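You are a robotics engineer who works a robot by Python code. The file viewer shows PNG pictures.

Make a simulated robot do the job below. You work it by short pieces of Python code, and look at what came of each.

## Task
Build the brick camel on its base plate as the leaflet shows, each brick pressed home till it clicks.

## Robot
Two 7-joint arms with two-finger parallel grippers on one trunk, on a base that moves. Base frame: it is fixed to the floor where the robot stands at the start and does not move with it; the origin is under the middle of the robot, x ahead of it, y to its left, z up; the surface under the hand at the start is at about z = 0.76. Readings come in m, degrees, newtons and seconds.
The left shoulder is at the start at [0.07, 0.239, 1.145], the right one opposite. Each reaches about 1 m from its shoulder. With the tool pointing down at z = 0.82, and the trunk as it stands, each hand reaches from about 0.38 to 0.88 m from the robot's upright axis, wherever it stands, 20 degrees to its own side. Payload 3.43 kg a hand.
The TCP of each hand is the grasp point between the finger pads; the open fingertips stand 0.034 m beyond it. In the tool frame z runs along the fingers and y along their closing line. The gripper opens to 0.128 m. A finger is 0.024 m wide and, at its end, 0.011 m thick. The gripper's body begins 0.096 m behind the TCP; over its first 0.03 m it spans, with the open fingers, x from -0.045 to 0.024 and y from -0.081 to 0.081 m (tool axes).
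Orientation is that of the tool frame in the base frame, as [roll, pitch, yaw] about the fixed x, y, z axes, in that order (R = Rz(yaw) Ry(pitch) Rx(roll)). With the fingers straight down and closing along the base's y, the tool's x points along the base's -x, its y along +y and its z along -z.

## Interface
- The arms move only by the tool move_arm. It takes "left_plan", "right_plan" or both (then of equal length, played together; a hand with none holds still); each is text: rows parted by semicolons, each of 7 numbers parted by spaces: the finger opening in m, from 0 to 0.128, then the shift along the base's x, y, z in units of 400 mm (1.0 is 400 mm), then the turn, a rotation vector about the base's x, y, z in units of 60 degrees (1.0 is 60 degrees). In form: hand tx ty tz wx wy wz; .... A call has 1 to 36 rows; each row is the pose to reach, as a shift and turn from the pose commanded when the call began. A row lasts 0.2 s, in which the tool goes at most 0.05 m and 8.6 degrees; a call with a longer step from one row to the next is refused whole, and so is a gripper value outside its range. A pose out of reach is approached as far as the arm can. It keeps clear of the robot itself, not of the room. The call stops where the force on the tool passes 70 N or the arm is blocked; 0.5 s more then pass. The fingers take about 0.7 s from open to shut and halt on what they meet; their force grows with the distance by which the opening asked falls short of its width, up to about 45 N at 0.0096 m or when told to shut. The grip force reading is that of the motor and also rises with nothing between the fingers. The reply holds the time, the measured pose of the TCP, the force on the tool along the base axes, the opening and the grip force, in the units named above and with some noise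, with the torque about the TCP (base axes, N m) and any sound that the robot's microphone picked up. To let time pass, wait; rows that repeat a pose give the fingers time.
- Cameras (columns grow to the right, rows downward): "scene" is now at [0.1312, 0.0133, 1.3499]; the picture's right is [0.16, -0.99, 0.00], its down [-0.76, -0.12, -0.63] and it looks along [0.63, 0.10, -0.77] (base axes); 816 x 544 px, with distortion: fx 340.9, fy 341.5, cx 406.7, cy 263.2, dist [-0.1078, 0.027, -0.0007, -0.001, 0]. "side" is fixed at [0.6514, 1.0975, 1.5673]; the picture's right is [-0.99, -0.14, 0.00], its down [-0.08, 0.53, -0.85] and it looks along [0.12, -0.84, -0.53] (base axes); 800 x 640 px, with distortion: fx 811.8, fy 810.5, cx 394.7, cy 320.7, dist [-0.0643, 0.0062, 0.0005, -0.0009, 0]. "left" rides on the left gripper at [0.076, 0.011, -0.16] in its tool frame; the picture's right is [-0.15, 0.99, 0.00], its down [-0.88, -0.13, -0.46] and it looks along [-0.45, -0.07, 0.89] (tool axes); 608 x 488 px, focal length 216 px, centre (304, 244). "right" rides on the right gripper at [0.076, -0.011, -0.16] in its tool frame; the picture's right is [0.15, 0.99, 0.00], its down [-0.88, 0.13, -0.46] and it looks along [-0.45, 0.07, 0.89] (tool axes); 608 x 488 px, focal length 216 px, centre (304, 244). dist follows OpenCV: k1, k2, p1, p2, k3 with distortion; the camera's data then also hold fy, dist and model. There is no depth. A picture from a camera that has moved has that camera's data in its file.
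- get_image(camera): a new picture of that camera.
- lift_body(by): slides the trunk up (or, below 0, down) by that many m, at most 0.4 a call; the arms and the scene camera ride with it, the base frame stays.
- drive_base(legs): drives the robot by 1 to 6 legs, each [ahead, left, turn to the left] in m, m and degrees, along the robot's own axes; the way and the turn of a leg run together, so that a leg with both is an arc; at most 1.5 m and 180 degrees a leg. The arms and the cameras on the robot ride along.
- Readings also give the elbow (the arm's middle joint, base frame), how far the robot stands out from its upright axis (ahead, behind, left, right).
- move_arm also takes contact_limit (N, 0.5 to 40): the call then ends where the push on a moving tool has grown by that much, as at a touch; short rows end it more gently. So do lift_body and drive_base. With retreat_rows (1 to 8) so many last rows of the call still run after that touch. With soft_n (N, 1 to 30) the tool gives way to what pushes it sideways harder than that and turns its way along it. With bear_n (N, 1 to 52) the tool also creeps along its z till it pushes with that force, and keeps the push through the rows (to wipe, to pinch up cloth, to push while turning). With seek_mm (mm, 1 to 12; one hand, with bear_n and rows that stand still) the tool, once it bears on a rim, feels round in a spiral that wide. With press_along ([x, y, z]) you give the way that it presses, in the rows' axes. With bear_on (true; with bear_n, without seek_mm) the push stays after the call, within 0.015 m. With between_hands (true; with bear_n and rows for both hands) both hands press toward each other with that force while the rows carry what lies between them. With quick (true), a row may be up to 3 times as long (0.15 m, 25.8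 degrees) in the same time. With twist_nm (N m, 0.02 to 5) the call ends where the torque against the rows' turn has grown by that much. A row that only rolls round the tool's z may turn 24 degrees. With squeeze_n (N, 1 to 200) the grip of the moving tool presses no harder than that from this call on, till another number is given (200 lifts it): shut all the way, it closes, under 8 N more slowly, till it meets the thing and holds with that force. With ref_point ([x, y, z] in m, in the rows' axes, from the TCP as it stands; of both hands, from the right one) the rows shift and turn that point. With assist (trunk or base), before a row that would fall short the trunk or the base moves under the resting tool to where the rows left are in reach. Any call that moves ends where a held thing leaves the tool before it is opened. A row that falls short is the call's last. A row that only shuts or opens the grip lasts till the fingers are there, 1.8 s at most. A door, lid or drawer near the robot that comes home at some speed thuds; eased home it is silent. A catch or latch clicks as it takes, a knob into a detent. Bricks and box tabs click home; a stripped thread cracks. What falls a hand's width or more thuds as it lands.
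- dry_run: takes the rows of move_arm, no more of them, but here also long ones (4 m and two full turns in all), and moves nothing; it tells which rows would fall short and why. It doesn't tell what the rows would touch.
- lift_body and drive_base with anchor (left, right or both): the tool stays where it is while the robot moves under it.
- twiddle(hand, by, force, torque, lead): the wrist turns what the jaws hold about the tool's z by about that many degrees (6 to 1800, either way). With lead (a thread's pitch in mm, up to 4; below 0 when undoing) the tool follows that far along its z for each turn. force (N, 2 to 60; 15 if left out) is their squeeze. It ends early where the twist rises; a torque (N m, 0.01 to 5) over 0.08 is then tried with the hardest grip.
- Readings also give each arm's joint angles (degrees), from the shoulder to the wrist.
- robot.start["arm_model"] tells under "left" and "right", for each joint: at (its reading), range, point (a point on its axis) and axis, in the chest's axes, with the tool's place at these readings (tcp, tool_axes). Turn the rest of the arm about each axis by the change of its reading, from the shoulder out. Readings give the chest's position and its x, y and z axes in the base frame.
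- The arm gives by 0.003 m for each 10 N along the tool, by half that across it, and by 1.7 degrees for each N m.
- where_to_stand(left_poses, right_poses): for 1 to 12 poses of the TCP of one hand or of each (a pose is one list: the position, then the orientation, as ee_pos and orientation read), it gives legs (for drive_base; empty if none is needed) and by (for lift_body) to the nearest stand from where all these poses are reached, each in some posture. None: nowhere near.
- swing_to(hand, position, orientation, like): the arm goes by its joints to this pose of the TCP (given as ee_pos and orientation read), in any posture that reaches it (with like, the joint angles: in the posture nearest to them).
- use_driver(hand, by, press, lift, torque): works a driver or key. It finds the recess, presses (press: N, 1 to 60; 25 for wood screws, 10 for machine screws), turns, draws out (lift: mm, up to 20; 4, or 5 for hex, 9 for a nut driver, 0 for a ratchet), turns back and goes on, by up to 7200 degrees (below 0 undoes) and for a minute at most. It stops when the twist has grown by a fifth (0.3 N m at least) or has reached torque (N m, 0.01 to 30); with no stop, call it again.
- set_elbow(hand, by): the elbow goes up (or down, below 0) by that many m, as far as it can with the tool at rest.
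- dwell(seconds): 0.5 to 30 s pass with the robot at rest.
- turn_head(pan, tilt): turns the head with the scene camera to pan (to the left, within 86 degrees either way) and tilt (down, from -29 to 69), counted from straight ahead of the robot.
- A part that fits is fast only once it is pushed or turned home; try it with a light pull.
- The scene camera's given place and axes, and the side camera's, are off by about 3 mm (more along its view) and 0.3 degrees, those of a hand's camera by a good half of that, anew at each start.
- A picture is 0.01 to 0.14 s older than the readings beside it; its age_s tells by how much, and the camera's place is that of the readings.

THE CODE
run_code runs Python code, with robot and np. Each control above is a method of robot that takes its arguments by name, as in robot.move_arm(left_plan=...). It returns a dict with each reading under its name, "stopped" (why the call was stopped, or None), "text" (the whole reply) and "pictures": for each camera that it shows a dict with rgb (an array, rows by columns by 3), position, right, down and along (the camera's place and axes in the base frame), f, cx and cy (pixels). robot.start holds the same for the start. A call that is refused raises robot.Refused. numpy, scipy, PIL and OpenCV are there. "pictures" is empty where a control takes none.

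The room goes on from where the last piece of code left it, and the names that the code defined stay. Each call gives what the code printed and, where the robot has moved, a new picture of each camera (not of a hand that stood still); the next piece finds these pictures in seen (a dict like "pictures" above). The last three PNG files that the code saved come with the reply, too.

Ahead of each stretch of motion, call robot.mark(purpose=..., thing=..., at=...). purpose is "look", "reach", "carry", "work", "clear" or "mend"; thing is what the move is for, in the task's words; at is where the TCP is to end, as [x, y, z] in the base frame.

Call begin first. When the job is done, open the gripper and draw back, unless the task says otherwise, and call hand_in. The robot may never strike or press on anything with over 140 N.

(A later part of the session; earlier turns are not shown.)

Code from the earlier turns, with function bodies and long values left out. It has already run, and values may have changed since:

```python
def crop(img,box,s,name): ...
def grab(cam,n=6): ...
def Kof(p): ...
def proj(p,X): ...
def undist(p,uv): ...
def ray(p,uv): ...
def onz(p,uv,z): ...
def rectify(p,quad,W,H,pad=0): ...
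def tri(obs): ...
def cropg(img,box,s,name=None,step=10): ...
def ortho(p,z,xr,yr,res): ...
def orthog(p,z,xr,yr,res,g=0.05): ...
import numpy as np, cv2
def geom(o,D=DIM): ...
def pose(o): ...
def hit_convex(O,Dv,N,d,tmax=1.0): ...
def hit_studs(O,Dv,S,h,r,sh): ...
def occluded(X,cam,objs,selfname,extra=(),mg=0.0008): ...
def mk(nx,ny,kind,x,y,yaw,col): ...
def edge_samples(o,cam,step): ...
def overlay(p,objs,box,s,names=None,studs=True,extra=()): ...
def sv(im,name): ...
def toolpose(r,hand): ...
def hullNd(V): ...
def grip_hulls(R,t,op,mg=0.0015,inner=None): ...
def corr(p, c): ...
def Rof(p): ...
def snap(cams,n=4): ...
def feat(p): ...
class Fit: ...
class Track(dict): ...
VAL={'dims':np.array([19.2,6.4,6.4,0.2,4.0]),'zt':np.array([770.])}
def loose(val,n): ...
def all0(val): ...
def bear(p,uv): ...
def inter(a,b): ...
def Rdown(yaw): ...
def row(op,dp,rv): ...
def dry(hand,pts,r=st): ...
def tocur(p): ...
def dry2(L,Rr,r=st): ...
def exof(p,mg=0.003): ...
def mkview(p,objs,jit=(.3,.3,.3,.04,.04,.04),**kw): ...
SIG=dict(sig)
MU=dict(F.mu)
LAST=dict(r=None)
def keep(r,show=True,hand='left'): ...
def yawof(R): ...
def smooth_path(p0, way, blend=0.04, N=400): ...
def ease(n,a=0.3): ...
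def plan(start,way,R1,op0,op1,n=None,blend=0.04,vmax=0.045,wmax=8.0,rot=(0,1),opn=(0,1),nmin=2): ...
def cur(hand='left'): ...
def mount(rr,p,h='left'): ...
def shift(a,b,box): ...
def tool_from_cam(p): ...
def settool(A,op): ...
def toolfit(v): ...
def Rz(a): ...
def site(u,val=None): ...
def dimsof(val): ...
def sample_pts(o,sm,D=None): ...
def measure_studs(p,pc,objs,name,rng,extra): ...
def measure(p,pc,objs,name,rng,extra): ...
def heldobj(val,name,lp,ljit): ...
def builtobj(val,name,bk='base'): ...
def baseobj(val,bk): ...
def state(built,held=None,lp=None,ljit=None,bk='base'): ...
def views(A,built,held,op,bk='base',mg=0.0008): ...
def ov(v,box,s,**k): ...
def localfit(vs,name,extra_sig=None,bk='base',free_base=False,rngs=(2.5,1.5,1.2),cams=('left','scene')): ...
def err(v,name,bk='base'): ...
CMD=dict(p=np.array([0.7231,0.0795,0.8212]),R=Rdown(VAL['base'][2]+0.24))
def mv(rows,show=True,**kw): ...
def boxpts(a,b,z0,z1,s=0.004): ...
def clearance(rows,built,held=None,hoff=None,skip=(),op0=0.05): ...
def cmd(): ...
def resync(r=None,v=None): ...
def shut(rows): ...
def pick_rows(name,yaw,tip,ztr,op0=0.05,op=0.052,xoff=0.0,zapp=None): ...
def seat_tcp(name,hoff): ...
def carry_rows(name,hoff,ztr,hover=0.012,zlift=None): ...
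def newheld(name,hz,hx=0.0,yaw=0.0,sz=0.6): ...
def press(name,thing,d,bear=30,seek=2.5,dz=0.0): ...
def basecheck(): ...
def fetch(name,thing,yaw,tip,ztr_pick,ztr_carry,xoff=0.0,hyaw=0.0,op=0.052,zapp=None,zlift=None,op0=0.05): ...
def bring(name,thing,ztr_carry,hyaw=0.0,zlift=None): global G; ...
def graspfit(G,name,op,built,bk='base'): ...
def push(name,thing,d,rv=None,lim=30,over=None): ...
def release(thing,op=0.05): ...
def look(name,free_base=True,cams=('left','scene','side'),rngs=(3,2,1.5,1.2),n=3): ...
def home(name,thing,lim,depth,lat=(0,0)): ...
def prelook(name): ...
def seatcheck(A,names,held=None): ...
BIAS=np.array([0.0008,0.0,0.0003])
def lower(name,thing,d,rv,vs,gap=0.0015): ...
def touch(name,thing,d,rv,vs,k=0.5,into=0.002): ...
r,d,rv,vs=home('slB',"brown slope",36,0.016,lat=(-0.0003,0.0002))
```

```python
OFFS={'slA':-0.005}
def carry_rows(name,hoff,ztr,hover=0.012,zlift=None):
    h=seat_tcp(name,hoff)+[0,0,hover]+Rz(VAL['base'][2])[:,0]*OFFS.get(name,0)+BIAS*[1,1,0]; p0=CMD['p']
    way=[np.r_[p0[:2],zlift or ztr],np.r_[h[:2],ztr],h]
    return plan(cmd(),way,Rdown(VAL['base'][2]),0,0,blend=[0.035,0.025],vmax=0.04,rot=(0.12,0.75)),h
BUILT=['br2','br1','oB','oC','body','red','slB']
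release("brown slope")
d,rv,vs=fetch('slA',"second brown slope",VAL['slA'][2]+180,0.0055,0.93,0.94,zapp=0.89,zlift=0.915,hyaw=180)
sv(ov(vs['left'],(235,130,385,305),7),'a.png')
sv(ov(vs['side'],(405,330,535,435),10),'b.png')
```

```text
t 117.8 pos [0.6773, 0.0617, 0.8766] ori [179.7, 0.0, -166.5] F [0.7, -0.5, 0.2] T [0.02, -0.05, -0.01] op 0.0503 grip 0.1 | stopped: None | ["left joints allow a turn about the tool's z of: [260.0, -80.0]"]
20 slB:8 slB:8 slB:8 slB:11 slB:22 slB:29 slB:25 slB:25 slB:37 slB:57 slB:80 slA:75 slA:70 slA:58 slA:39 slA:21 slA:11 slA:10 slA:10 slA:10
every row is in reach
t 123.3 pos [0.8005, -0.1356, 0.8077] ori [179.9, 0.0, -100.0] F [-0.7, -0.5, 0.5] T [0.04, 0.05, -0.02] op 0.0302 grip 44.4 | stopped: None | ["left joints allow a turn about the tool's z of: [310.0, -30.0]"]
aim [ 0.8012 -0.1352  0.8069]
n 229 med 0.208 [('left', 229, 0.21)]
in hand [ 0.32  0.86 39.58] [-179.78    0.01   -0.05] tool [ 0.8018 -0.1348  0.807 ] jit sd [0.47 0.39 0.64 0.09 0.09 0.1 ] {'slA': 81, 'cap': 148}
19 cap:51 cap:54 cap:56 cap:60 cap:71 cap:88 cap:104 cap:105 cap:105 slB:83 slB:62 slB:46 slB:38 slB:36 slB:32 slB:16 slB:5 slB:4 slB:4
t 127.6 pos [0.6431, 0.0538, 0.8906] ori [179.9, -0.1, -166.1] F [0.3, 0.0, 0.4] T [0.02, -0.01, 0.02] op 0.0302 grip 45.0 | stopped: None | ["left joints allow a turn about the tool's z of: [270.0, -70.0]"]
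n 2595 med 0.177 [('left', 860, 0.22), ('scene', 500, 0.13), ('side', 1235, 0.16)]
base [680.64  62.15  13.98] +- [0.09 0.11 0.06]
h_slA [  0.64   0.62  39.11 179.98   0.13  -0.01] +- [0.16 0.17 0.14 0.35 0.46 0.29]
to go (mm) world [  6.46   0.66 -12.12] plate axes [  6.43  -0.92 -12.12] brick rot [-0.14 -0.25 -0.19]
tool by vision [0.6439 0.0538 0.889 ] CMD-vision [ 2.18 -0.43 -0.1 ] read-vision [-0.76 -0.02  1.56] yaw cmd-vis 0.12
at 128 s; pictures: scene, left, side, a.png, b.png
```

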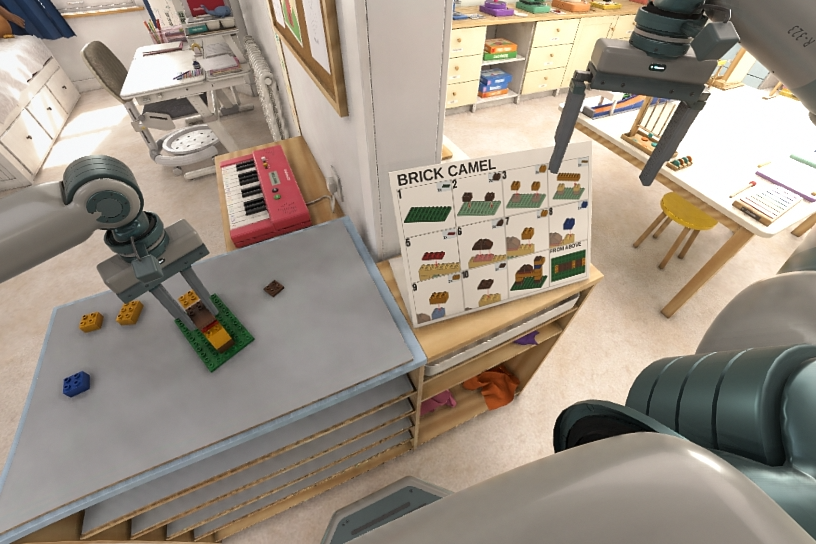

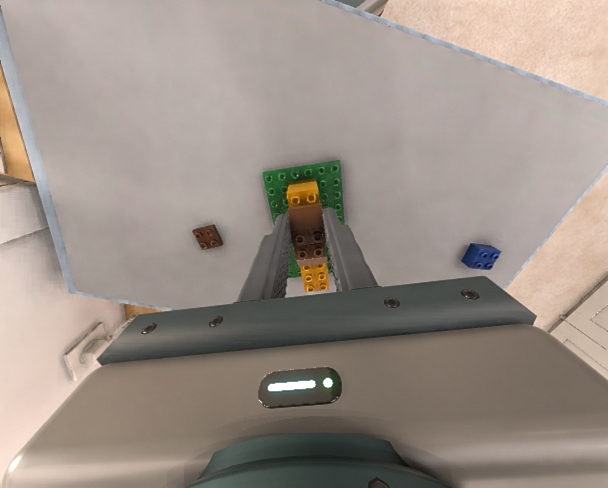

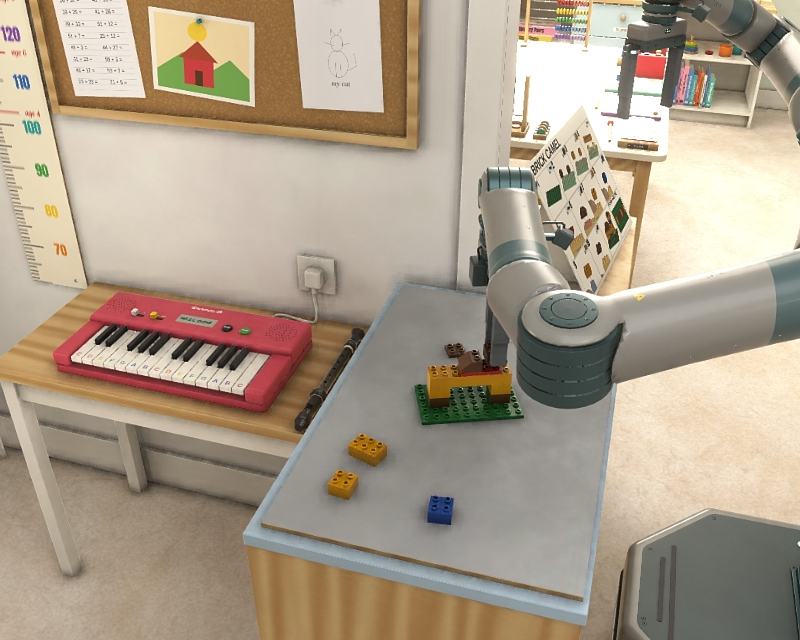

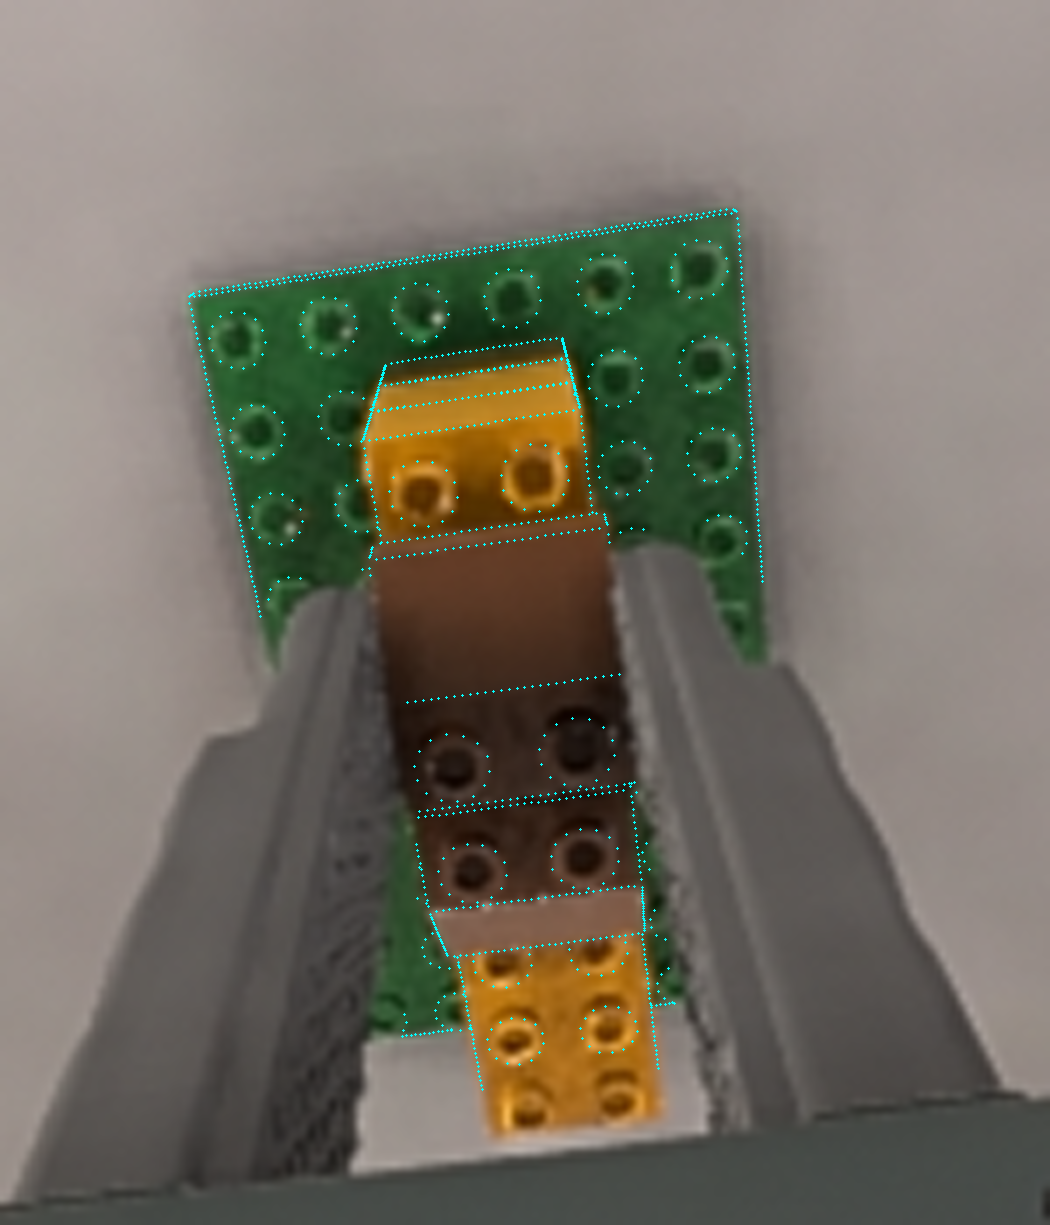

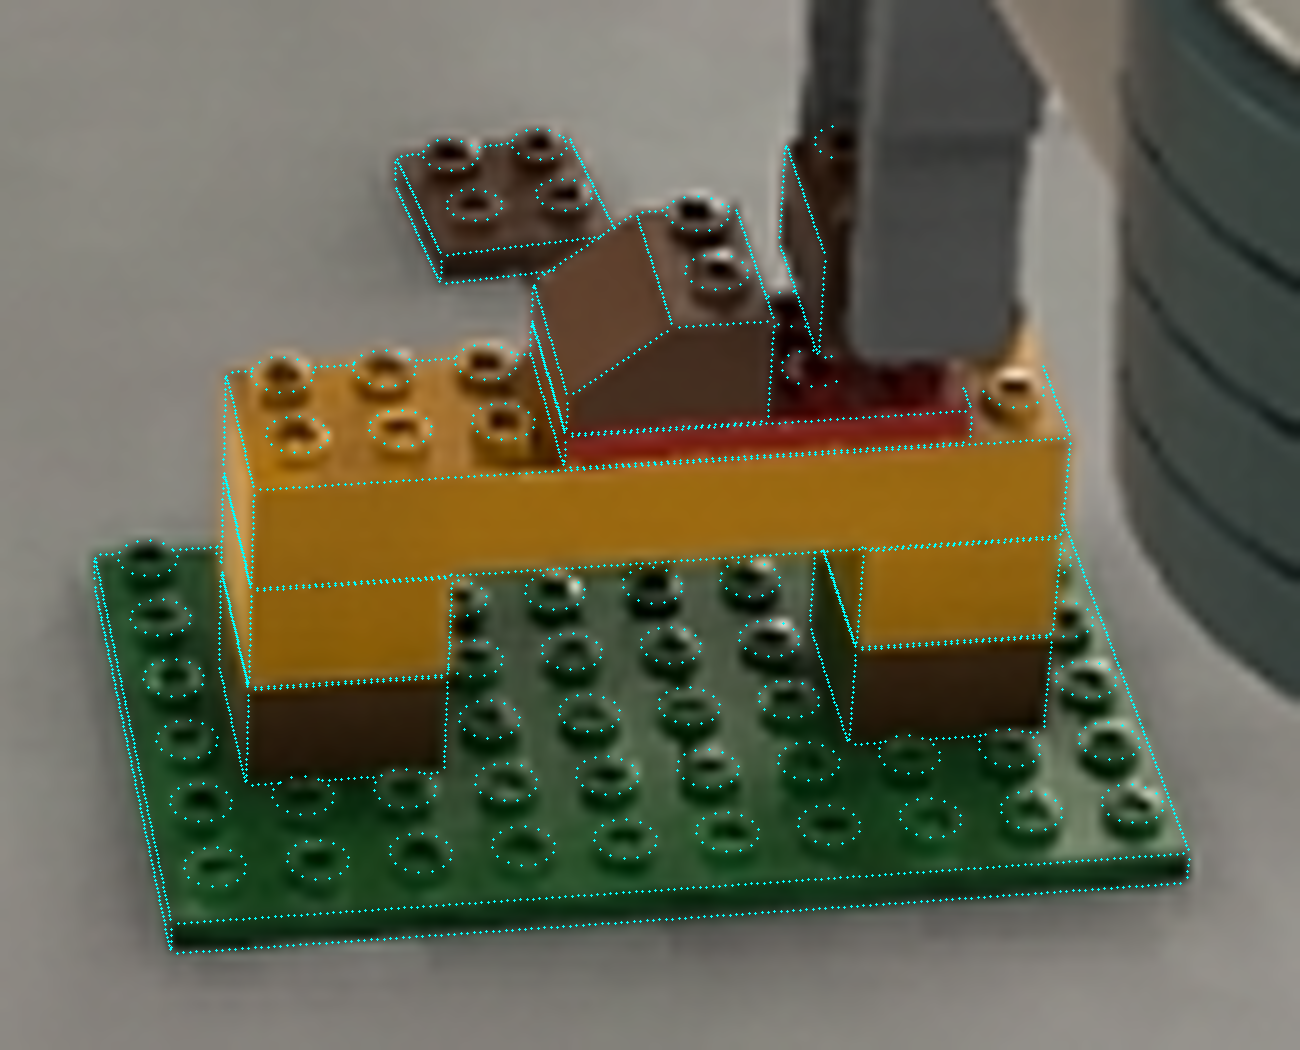

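```python
r=lower('slA',"second brown slope",d-Rz(VAL['base'][2])[:,0]*0.0002,rv,vs)
d,rv,vs=look('slA')
if np.hypot(*d[:2])<0.0016:
    d,rv,vs=touch('slA',"second brown slope",d,rv,vs)
```

```text
t 129.4 pos [0.6506, 0.0554, 0.885] ori [180.0, 0.0, -166.0] F [0.1, -0.1, 0.1] T [0.02, 0.01, 0.0] op 0.0302 grip 45.4 | stopped: None | ["left joints allow a turn about the tool's z of: [260.0, -70.0]"]
n 2640 med 0.178 [('left', 923, 0.22), ('scene', 516, 0.14), ('side', 1201, 0.17)]
base [680.75  62.16  13.96] +- [0.09 0.11 0.05]
h_slA [  0.54   0.79  39.12 179.98   0.09  -0.02] +- [0.18 0.22 0.15 0.36 0.47 0.29]
to go (mm) world [-0.25 -0.72 -5.78] plate axes [-0.42 -0.64 -5.78] brick rot [-0.01 -0.11 -0.15]
tool by vision [0.6505 0.0551 0.8827] CMD-vision [ 0.53 -0.7   0.57] read-vision [0.06 0.31 2.29] yaw cmd-vis 0.23
t 130.7 pos [0.6494, 0.0527, 0.882] ori [179.9, 0.1, -166.2] F [-1.3, 0.6, 3.6] T [0.05, 0.03, 0.01] op 0.0302 grip 44.8 | stopped: None | ["left joints allow a turn about the tool's z of: [260.0, -70.0]"]
n 2658 med 0.181 [('left', 925, 0.21), ('scene', 525, 0.16), ('side', 1208, 0.17)]
base [680.85  62.1   13.94] +- [0.09 0.11 0.05]
h_slA [  0.23   0.46  39.13 179.99  -0.05  -0.01] +- [0.24 0.22 0.15 0.37 0.48 0.29]
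to go (mm) world [ 0.52  1.06 -4.12] plate axes [ 0.76  0.9  -4.12] brick rot [-0.07  0.01 -0.15]
tool by vision [0.6495 0.0535 0.8811] CMD-vision [ 1.45  0.55 -1.2 ] read-vision [-0.1  -0.77  0.94] yaw cmd-vis 0.33
at 131 s; pictures: scene, left, side
```

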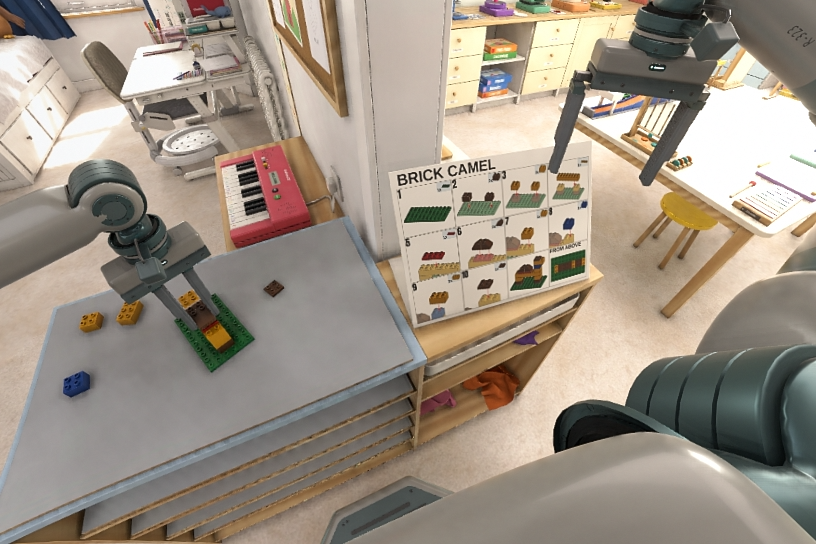

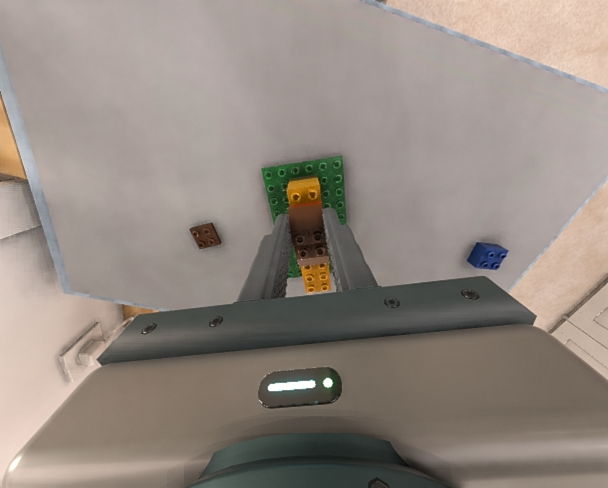

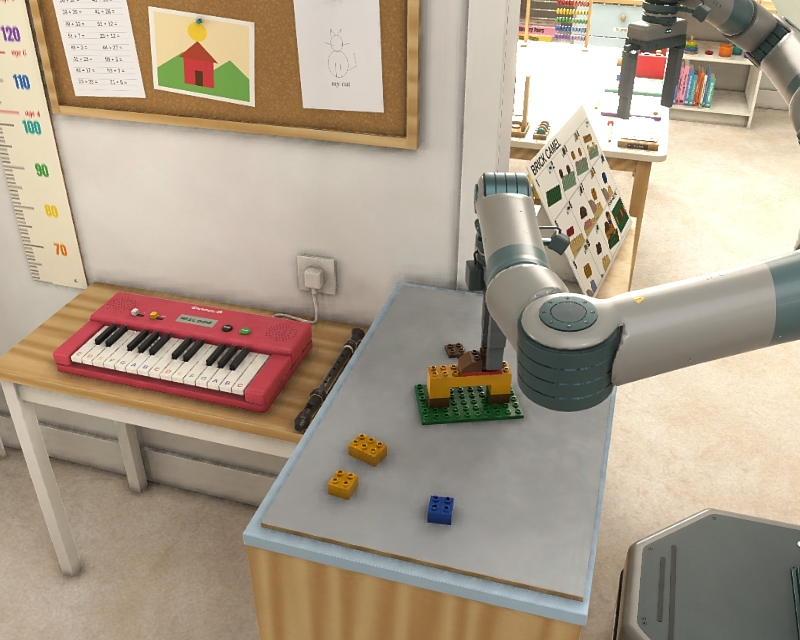

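```python
MU['h_slA'][1]=0.55; SIG['h_slA'][1]=0.08
robot.mark(purpose="mend", thing="second brown slope", at=list(cur()[1]+[d[0],d[1],0.001]))
dd=np.array([0.0,0.0006,0.0019])
r=mv([row(0,dd*[a,a,b],[0,0,0]) for a,b in((.5,.8),(1,1),(1,1))])
d,rv,vs=look('slA')
```

```text
t 131.4 pos [0.6497, 0.0557, 0.8834] ori [180.0, 0.0, -166.2] F [-0.4, 0.2, 0.0] T [0.0, -0.05, -0.04] op 0.0302 grip 45.1 | stopped: None | ["left joints allow a turn about the tool's z of: [260.0, -70.0]"]
n 2621 med 0.177 [('left', 925, 0.21), ('scene', 491, 0.12), ('side', 1205, 0.18)]
base [680.8   62.2   13.97] +- [0.09 0.11 0.05]
h_slA [  0.34   0.52  39.13 180.09   0.01   0.12] +- [0.21 0.07 0.15 0.33 0.47 0.25]
to go (mm) world [ 0.45 -0.83 -4.21] plate axes [ 0.23 -0.92 -4.21] brick rot [-0.12 -0.06 -0.1 ]
tool by vision [0.6496 0.0555 0.8812] CMD-vision [ 1.3  -0.86  0.61] read-vision [0.05 0.23 2.25] yaw cmd-vis 0.36
at 131 s; pictures: scene, side
```

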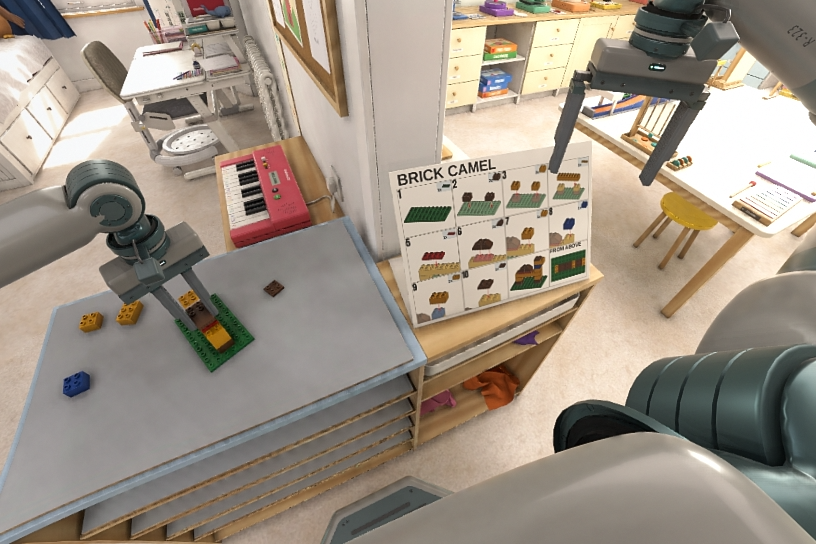

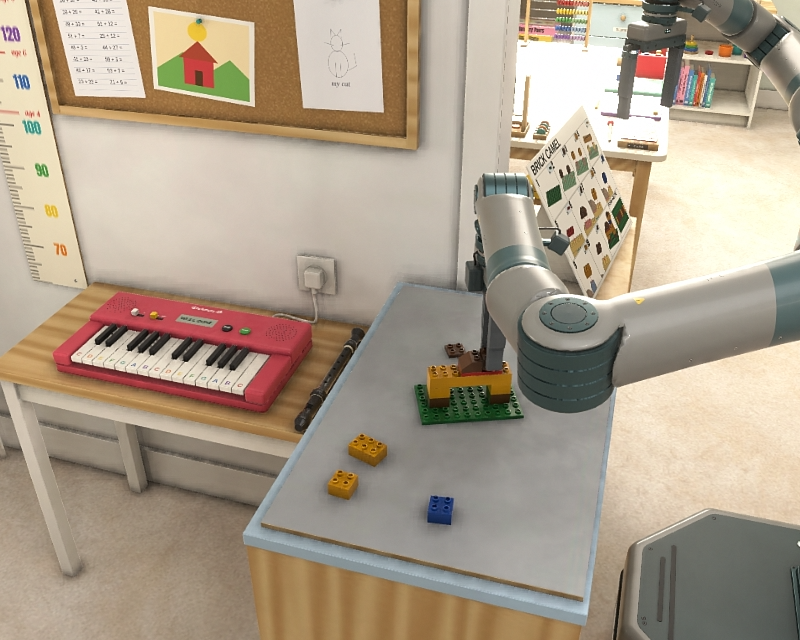

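```python
robot.mark(purpose="work", thing="second brown slope", at=list(cur()[1]+d))
r=mv([row(0,[0.0001,-0.0002,z],[0,0,0]) for z in(-0.0003,-0.0007,-0.0012,-0.0018,-0.0025)])
d,rv,vs=look('slA')
```

```text
t 132.5 pos [0.6497, 0.0554, 0.8833] ori [180.0, 0.1, -166.2] F [-0.1, 0.7, 2.9] T [0.01, 0.02, 0.01] op 0.0302 grip 45.0 | stopped: None | ["left joints allow a turn about the tool's z of: [260.0, -70.0]"]
n 2646 med 0.177 [('left', 933, 0.22), ('scene', 509, 0.13), ('side', 1204, 0.17)]
base [680.82  62.19  13.96] +- [0.09 0.11 0.05]
h_slA [  0.35   0.52  39.13 180.13   0.     0.09] +- [0.21 0.07 0.15 0.34 0.48 0.25]
to go (mm) world [ 0.43 -0.53 -4.11] plate axes [ 0.29 -0.62 -4.11] brick rot [-0.08  0.01 -0.06]
tool by vision [0.6497 0.0552 0.8811] CMD-vision [ 1.4  -0.75 -1.79] read-vision [0.05 0.23 2.24] yaw cmd-vis 0.36
at 133 s; pictures: scene, side
```

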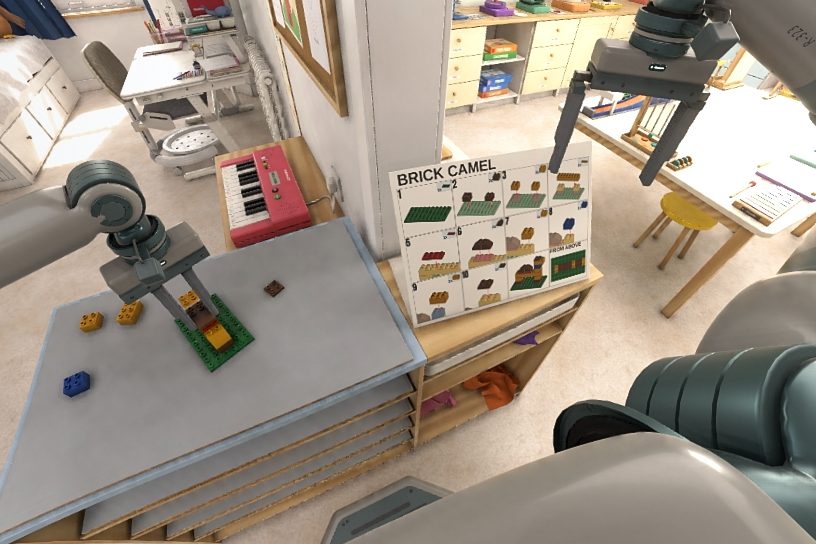

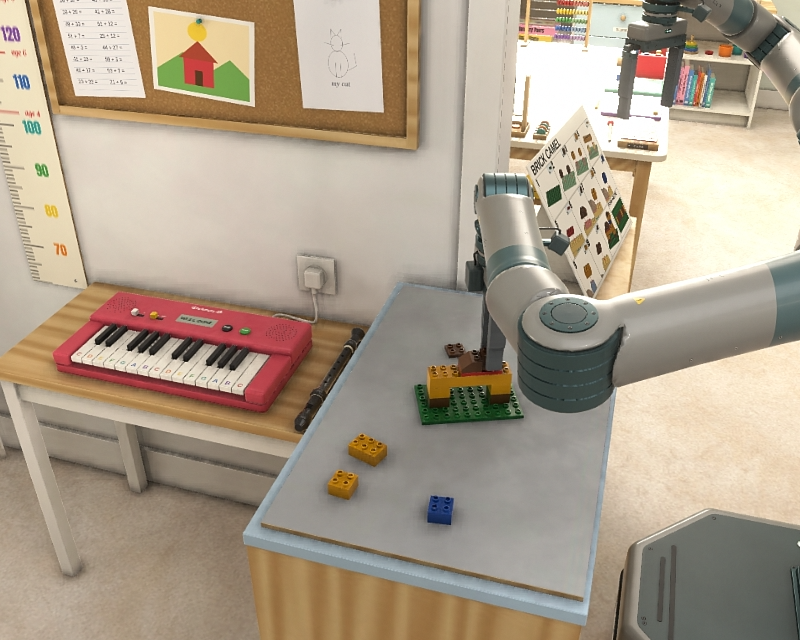

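```python
robot.mark(purpose="work", thing="second brown slope", at=list(cur()[1]+d))
lat=np.array([0.0006,-0.0012,0])
r=mv([row(0,lat*a+[0,0,z],[0,0,0]) for a,z in((0.35,0.0005),(0.7,0.0006),(1,0.0004),(1,-0.0002),(0.7,-0.001))])
d,rv,vs=look('slA')
```

```text
t 133.6 pos [0.6505, 0.0547, 0.881] ori [179.9, 0.0, -166.1] F [-0.4, 1.6, 3.5] T [0.03, 0.04, 0.01] op 0.0302 grip 44.9 | stopped: None | ["left joints allow a turn about the tool's z of: [260.0, -70.0]"]
n 2648 med 0.18 [('left', 945, 0.2), ('scene', 506, 0.15), ('side', 1197, 0.18)]
base [681.02  62.33  13.87] +- [0.09 0.11 0.05]
h_slA [  0.43   0.57  39.13 180.01   0.03  -0.07] +- [0.2  0.08 0.15 0.36 0.47 0.28]
to go (mm) world [-0.27  0.01 -3.24] plate axes [-0.26  0.08 -3.24] brick rot [ 0.04 -0.11 -0.04]
tool by vision [0.6507 0.0548 0.8802] CMD-vision [ 0.77 -1.2  -1.91] read-vision [-0.2  -0.07  0.83] yaw cmd-vis 0.31
at 134 s; pictures: scene, side
```

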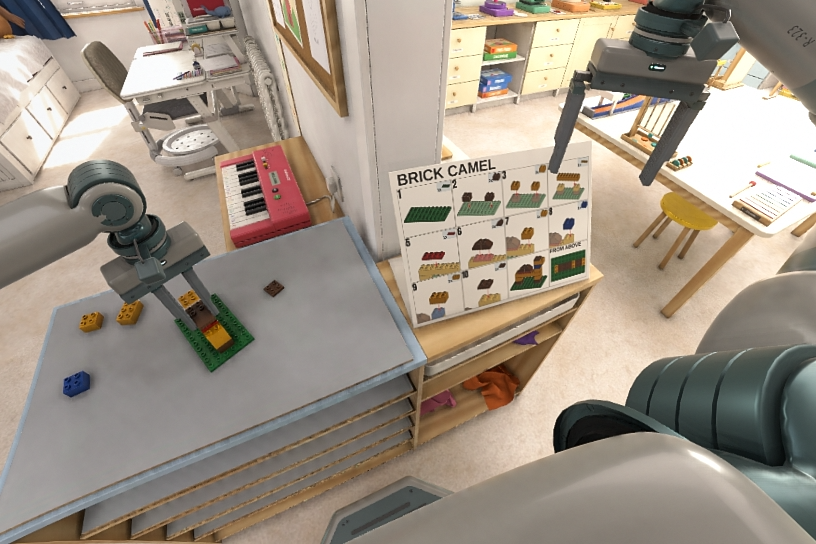

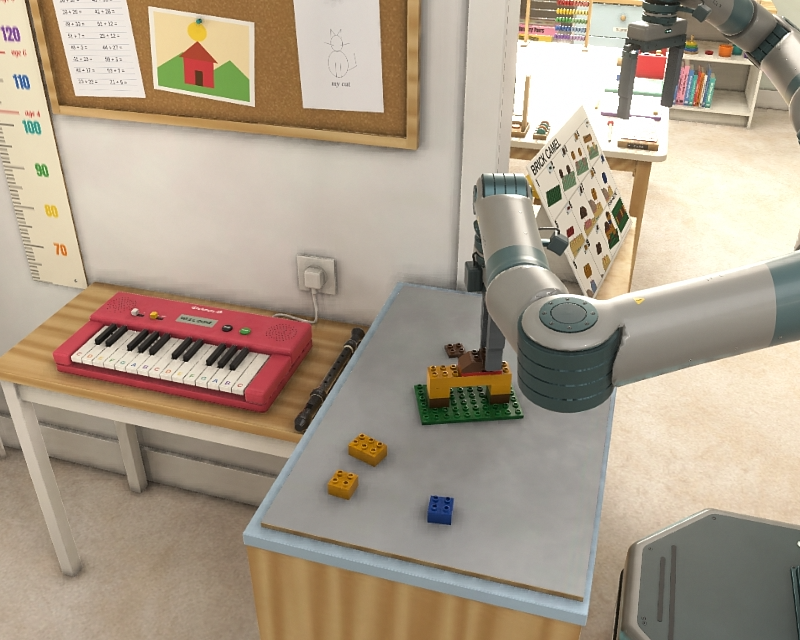

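```python
r,d,rv,vs=home('slA',"second brown slope",36,0.016,lat=(-0.0002,0.0009))
crop(vs['side']['p']['rgb'],(405,330,535,435),10,'b.png')
```

```text
t 135.4 pos [0.6502, 0.0546, 0.8785] ori [179.9, 0.1, -166.2] F [-0.6, 0.9, 31.4] T [0.27, 0.22, -0.03] op 0.0302 grip 45.3 | stopped: None | ["left joints allow a turn about the tool's z of: [260.0, -80.0]", 'heard: click']
n 2600 med 0.182 [('left', 916, 0.2), ('scene', 513, 0.15), ('side', 1171, 0.18)]
base [680.98  62.33  13.87] +- [0.09 0.11 0.05]
h_slA [  0.36   0.56  39.14 180.05  -0.05  -0.07] +- [0.26 0.08 0.15 0.37 0.48 0.28]
to go (mm) world [-0.3   0.03  0.05] plate axes [-0.28  0.1   0.05] brick rot [-0.01  0.12 -0.02]
tool by vision [0.6505 0.0547 0.8769] CMD-vision [  0.75  -0.21 -14.64] read-vision [-0.32 -0.08  1.6 ] yaw cmd-vis 0.33
at 135 s; pictures: scene, left, side, b.png
```

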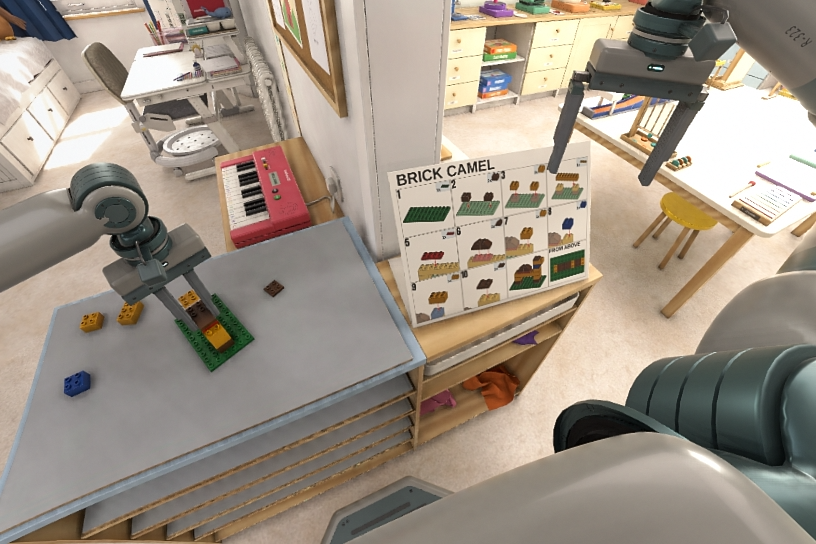

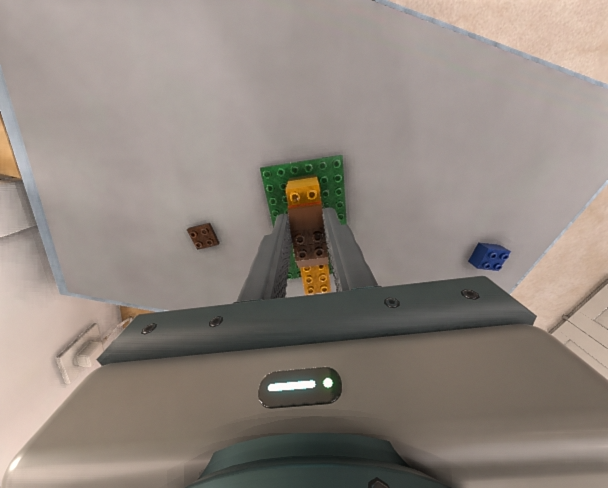

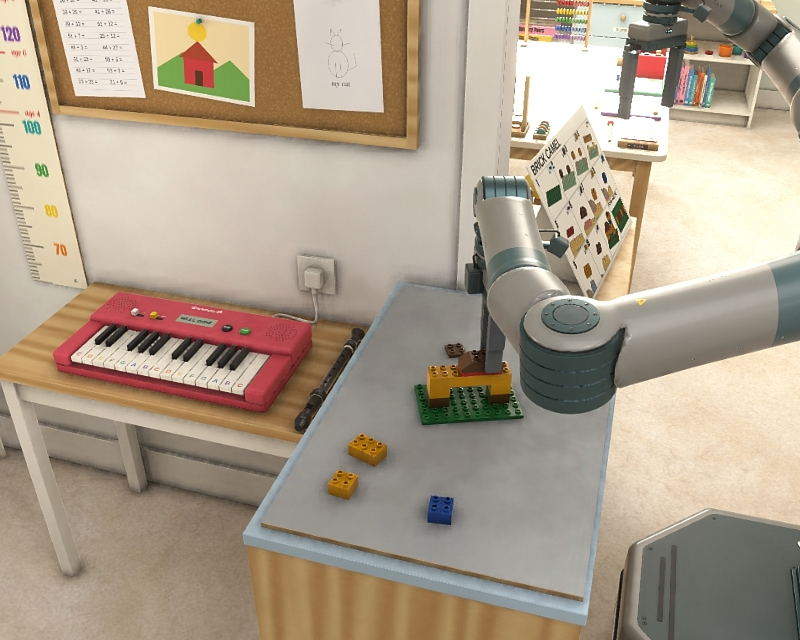

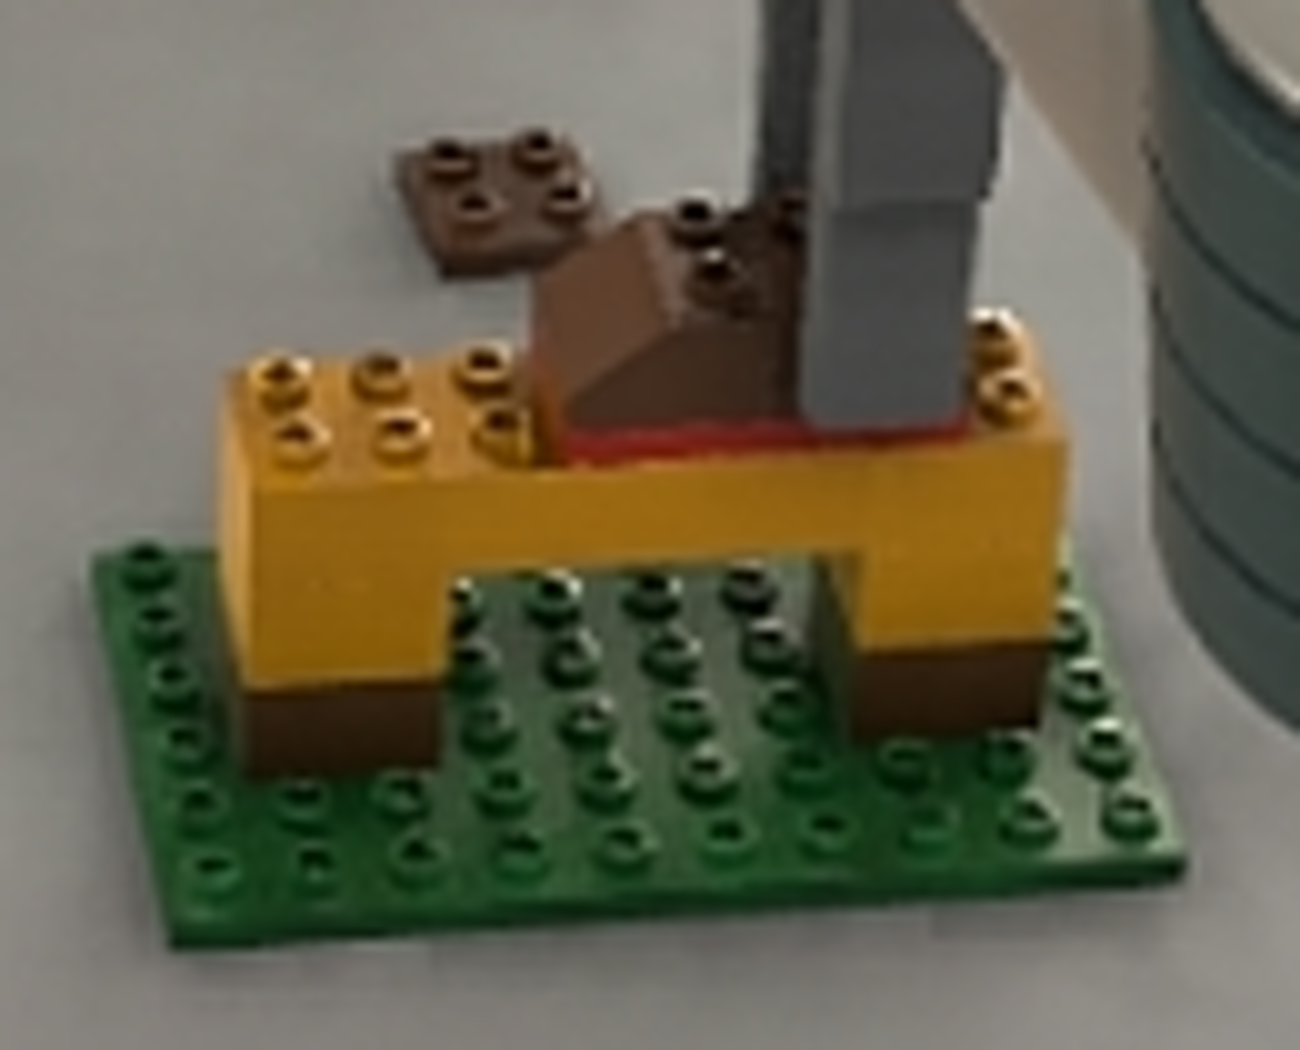

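```python
_newheld=newheld
def newheld(name,hz,hx=0.0,yaw=0.0,sz=0.6):
    VAL['h_'+name]=np.array([hx,0.55,hz,yaw,0,0.]); MU['h_'+name]=VAL['h_'+name].copy(); SIG['h_'+name]=[3,.1,max(sz,0.25),.2,.4,.2]
def slide(name,thing,d):
    robot.mark(purpose="work", thing=thing, at=list(cur()[1]+d))
    n=np.hypot(*d[:2]); lat=np.r_[d[:2]/n*(n+0.0007),0]
    up=np.clip((LAST['r']['left_contact_force'][2]-1.5)*0.0004,0,0.0015)
    mv([row(0,lat*a+[0,0,z],[0,0,0]) for a,z in((0.35,up),(0.7,up),(1,up-0.0002),(1,up-0.0008),(0.7,up-0.0016))])
    return look(name)
BUILT=['br2','br1','oB','oC','body','red','slB','slA']
release("second brown slope")
d,rv,vs=fetch('oA',"orange neck brick",VAL['oA'][2],0.0055,0.935,0.925,zapp=0.885,zlift=0.90)
r=lower('oA',"orange neck brick",d,rv,vs)
d,rv,vs=look('oA')
sv(ov(vs['left'],(235,70,385,270),6),'a.png')
sv(ov(vs['side'],(400,320,535,435),9),'b.png')
```

```text
t 136.4 pos [0.6498, 0.0562, 0.879] ori [179.8, 0.0, -166.2] F [-1.0, -0.8, -0.3] T [-0.04, 0.0, 0.01] op 0.0507 grip 0.1 | stopped: None | ["left joints allow a turn about the tool's z of: [260.0, -70.0]"]
14 slA:8 slA:8 slA:16 slA:32 slB:27 slB:26 slB:49 body:67 head:70 oA:60 oA:33 oA:12 oA:10 oA:10
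every row is in reach
t 140.1 pos [0.8376, 0.2837, 0.809] ori [180.0, -0.2, 166.3] F [-0.2, -1.3, 0.0] T [-0.02, -0.02, -0.04] op 0.0305 grip 45.4 | stopped: None | ["left joints allow a turn about the tool's z of: [190.0, -150.0]"]
aim [0.839  0.2828 0.8069]
n 561 med 0.162 [('left', 561, 0.17)]
in hand [-2.03  0.8  39.71] [-0.32 -0.28 -0.1 ] tool [0.8377 0.2839 0.8071] jit sd [0.29 0.33 0.19 0.09 0.08 0.06] {'base': 109, 'br2': 31, 'oA': 91, 'oB': 21, 'head': 199, 'blue': 102, 'body': 8}
13 head:26 head:33 head:35 head:50 head:69 head:75 head:79 body:58 body:45 slB:35 slB:18 body:15 body:8
t 143.2 pos [0.725, 0.0753, 0.8833] ori [179.9, -0.2, -166.1] F [0.3, 0.2, -0.5] T [0.01, -0.01, 0.0] op 0.0305 grip 45.2 | stopped: None | ["left joints allow a turn about the tool's z of: [250.0, -90.0]"]
n 2009 med 0.246 [('left', 646, 0.25), ('scene', 453, 0.23), ('side', 910, 0.26)]
base [681.07  62.2   13.36] +- [0.08 0.16 0.11]
h_oA [-1.65  0.55 39.11 -0.01  0.13 -0.03] +- [0.13 0.08 0.21 0.18 0.34 0.19]
to go (mm) world [  1.33  -1.9  -13.24] plate axes [  0.86  -2.16 -13.24] brick rot [0.01 0.34 0.5 ]
tool by vision [0.725  0.0749 0.8838] CMD-vision [ 1.6  -1.46 -1.09] read-vision [ 0.03  0.45 -0.47] yaw cmd-vis 0.01
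t 144.5 pos [0.7265, 0.0751, 0.8779] ori [179.9, -0.2, -166.6] F [0.5, -0.6, -0.2] T [0.01, 0.02, -0.05] op 0.0305 grip 45.4 | stopped: None | ["left joints allow a turn about the tool's z of: [250.0, -90.0]"]
n 2005 med 0.248 [('left', 668, 0.24), ('scene', 428, 0.21), ('side', 909, 0.29)]
base [681.05  62.39  13.48] +- [0.08 0.16 0.11]
h_oA [-1.6   0.56 39.12 -0.    0.14 -0.04] +- [0.14 0.08 0.22 0.18 0.34 0.19]
to go (mm) world [ 0.71 -1.36 -6.08] plate axes [ 0.37 -1.49 -6.08] brick rot [ 0.06  0.34 -0.12]
tool by vision [0.7256 0.0746 0.8766] CMD-vision [ 1.58 -1.77  0.17] read-vision [0.9  0.52 1.29] yaw cmd-vis 0.16
at 145 s; pictures: scene, left, side, a.png, b.png
```

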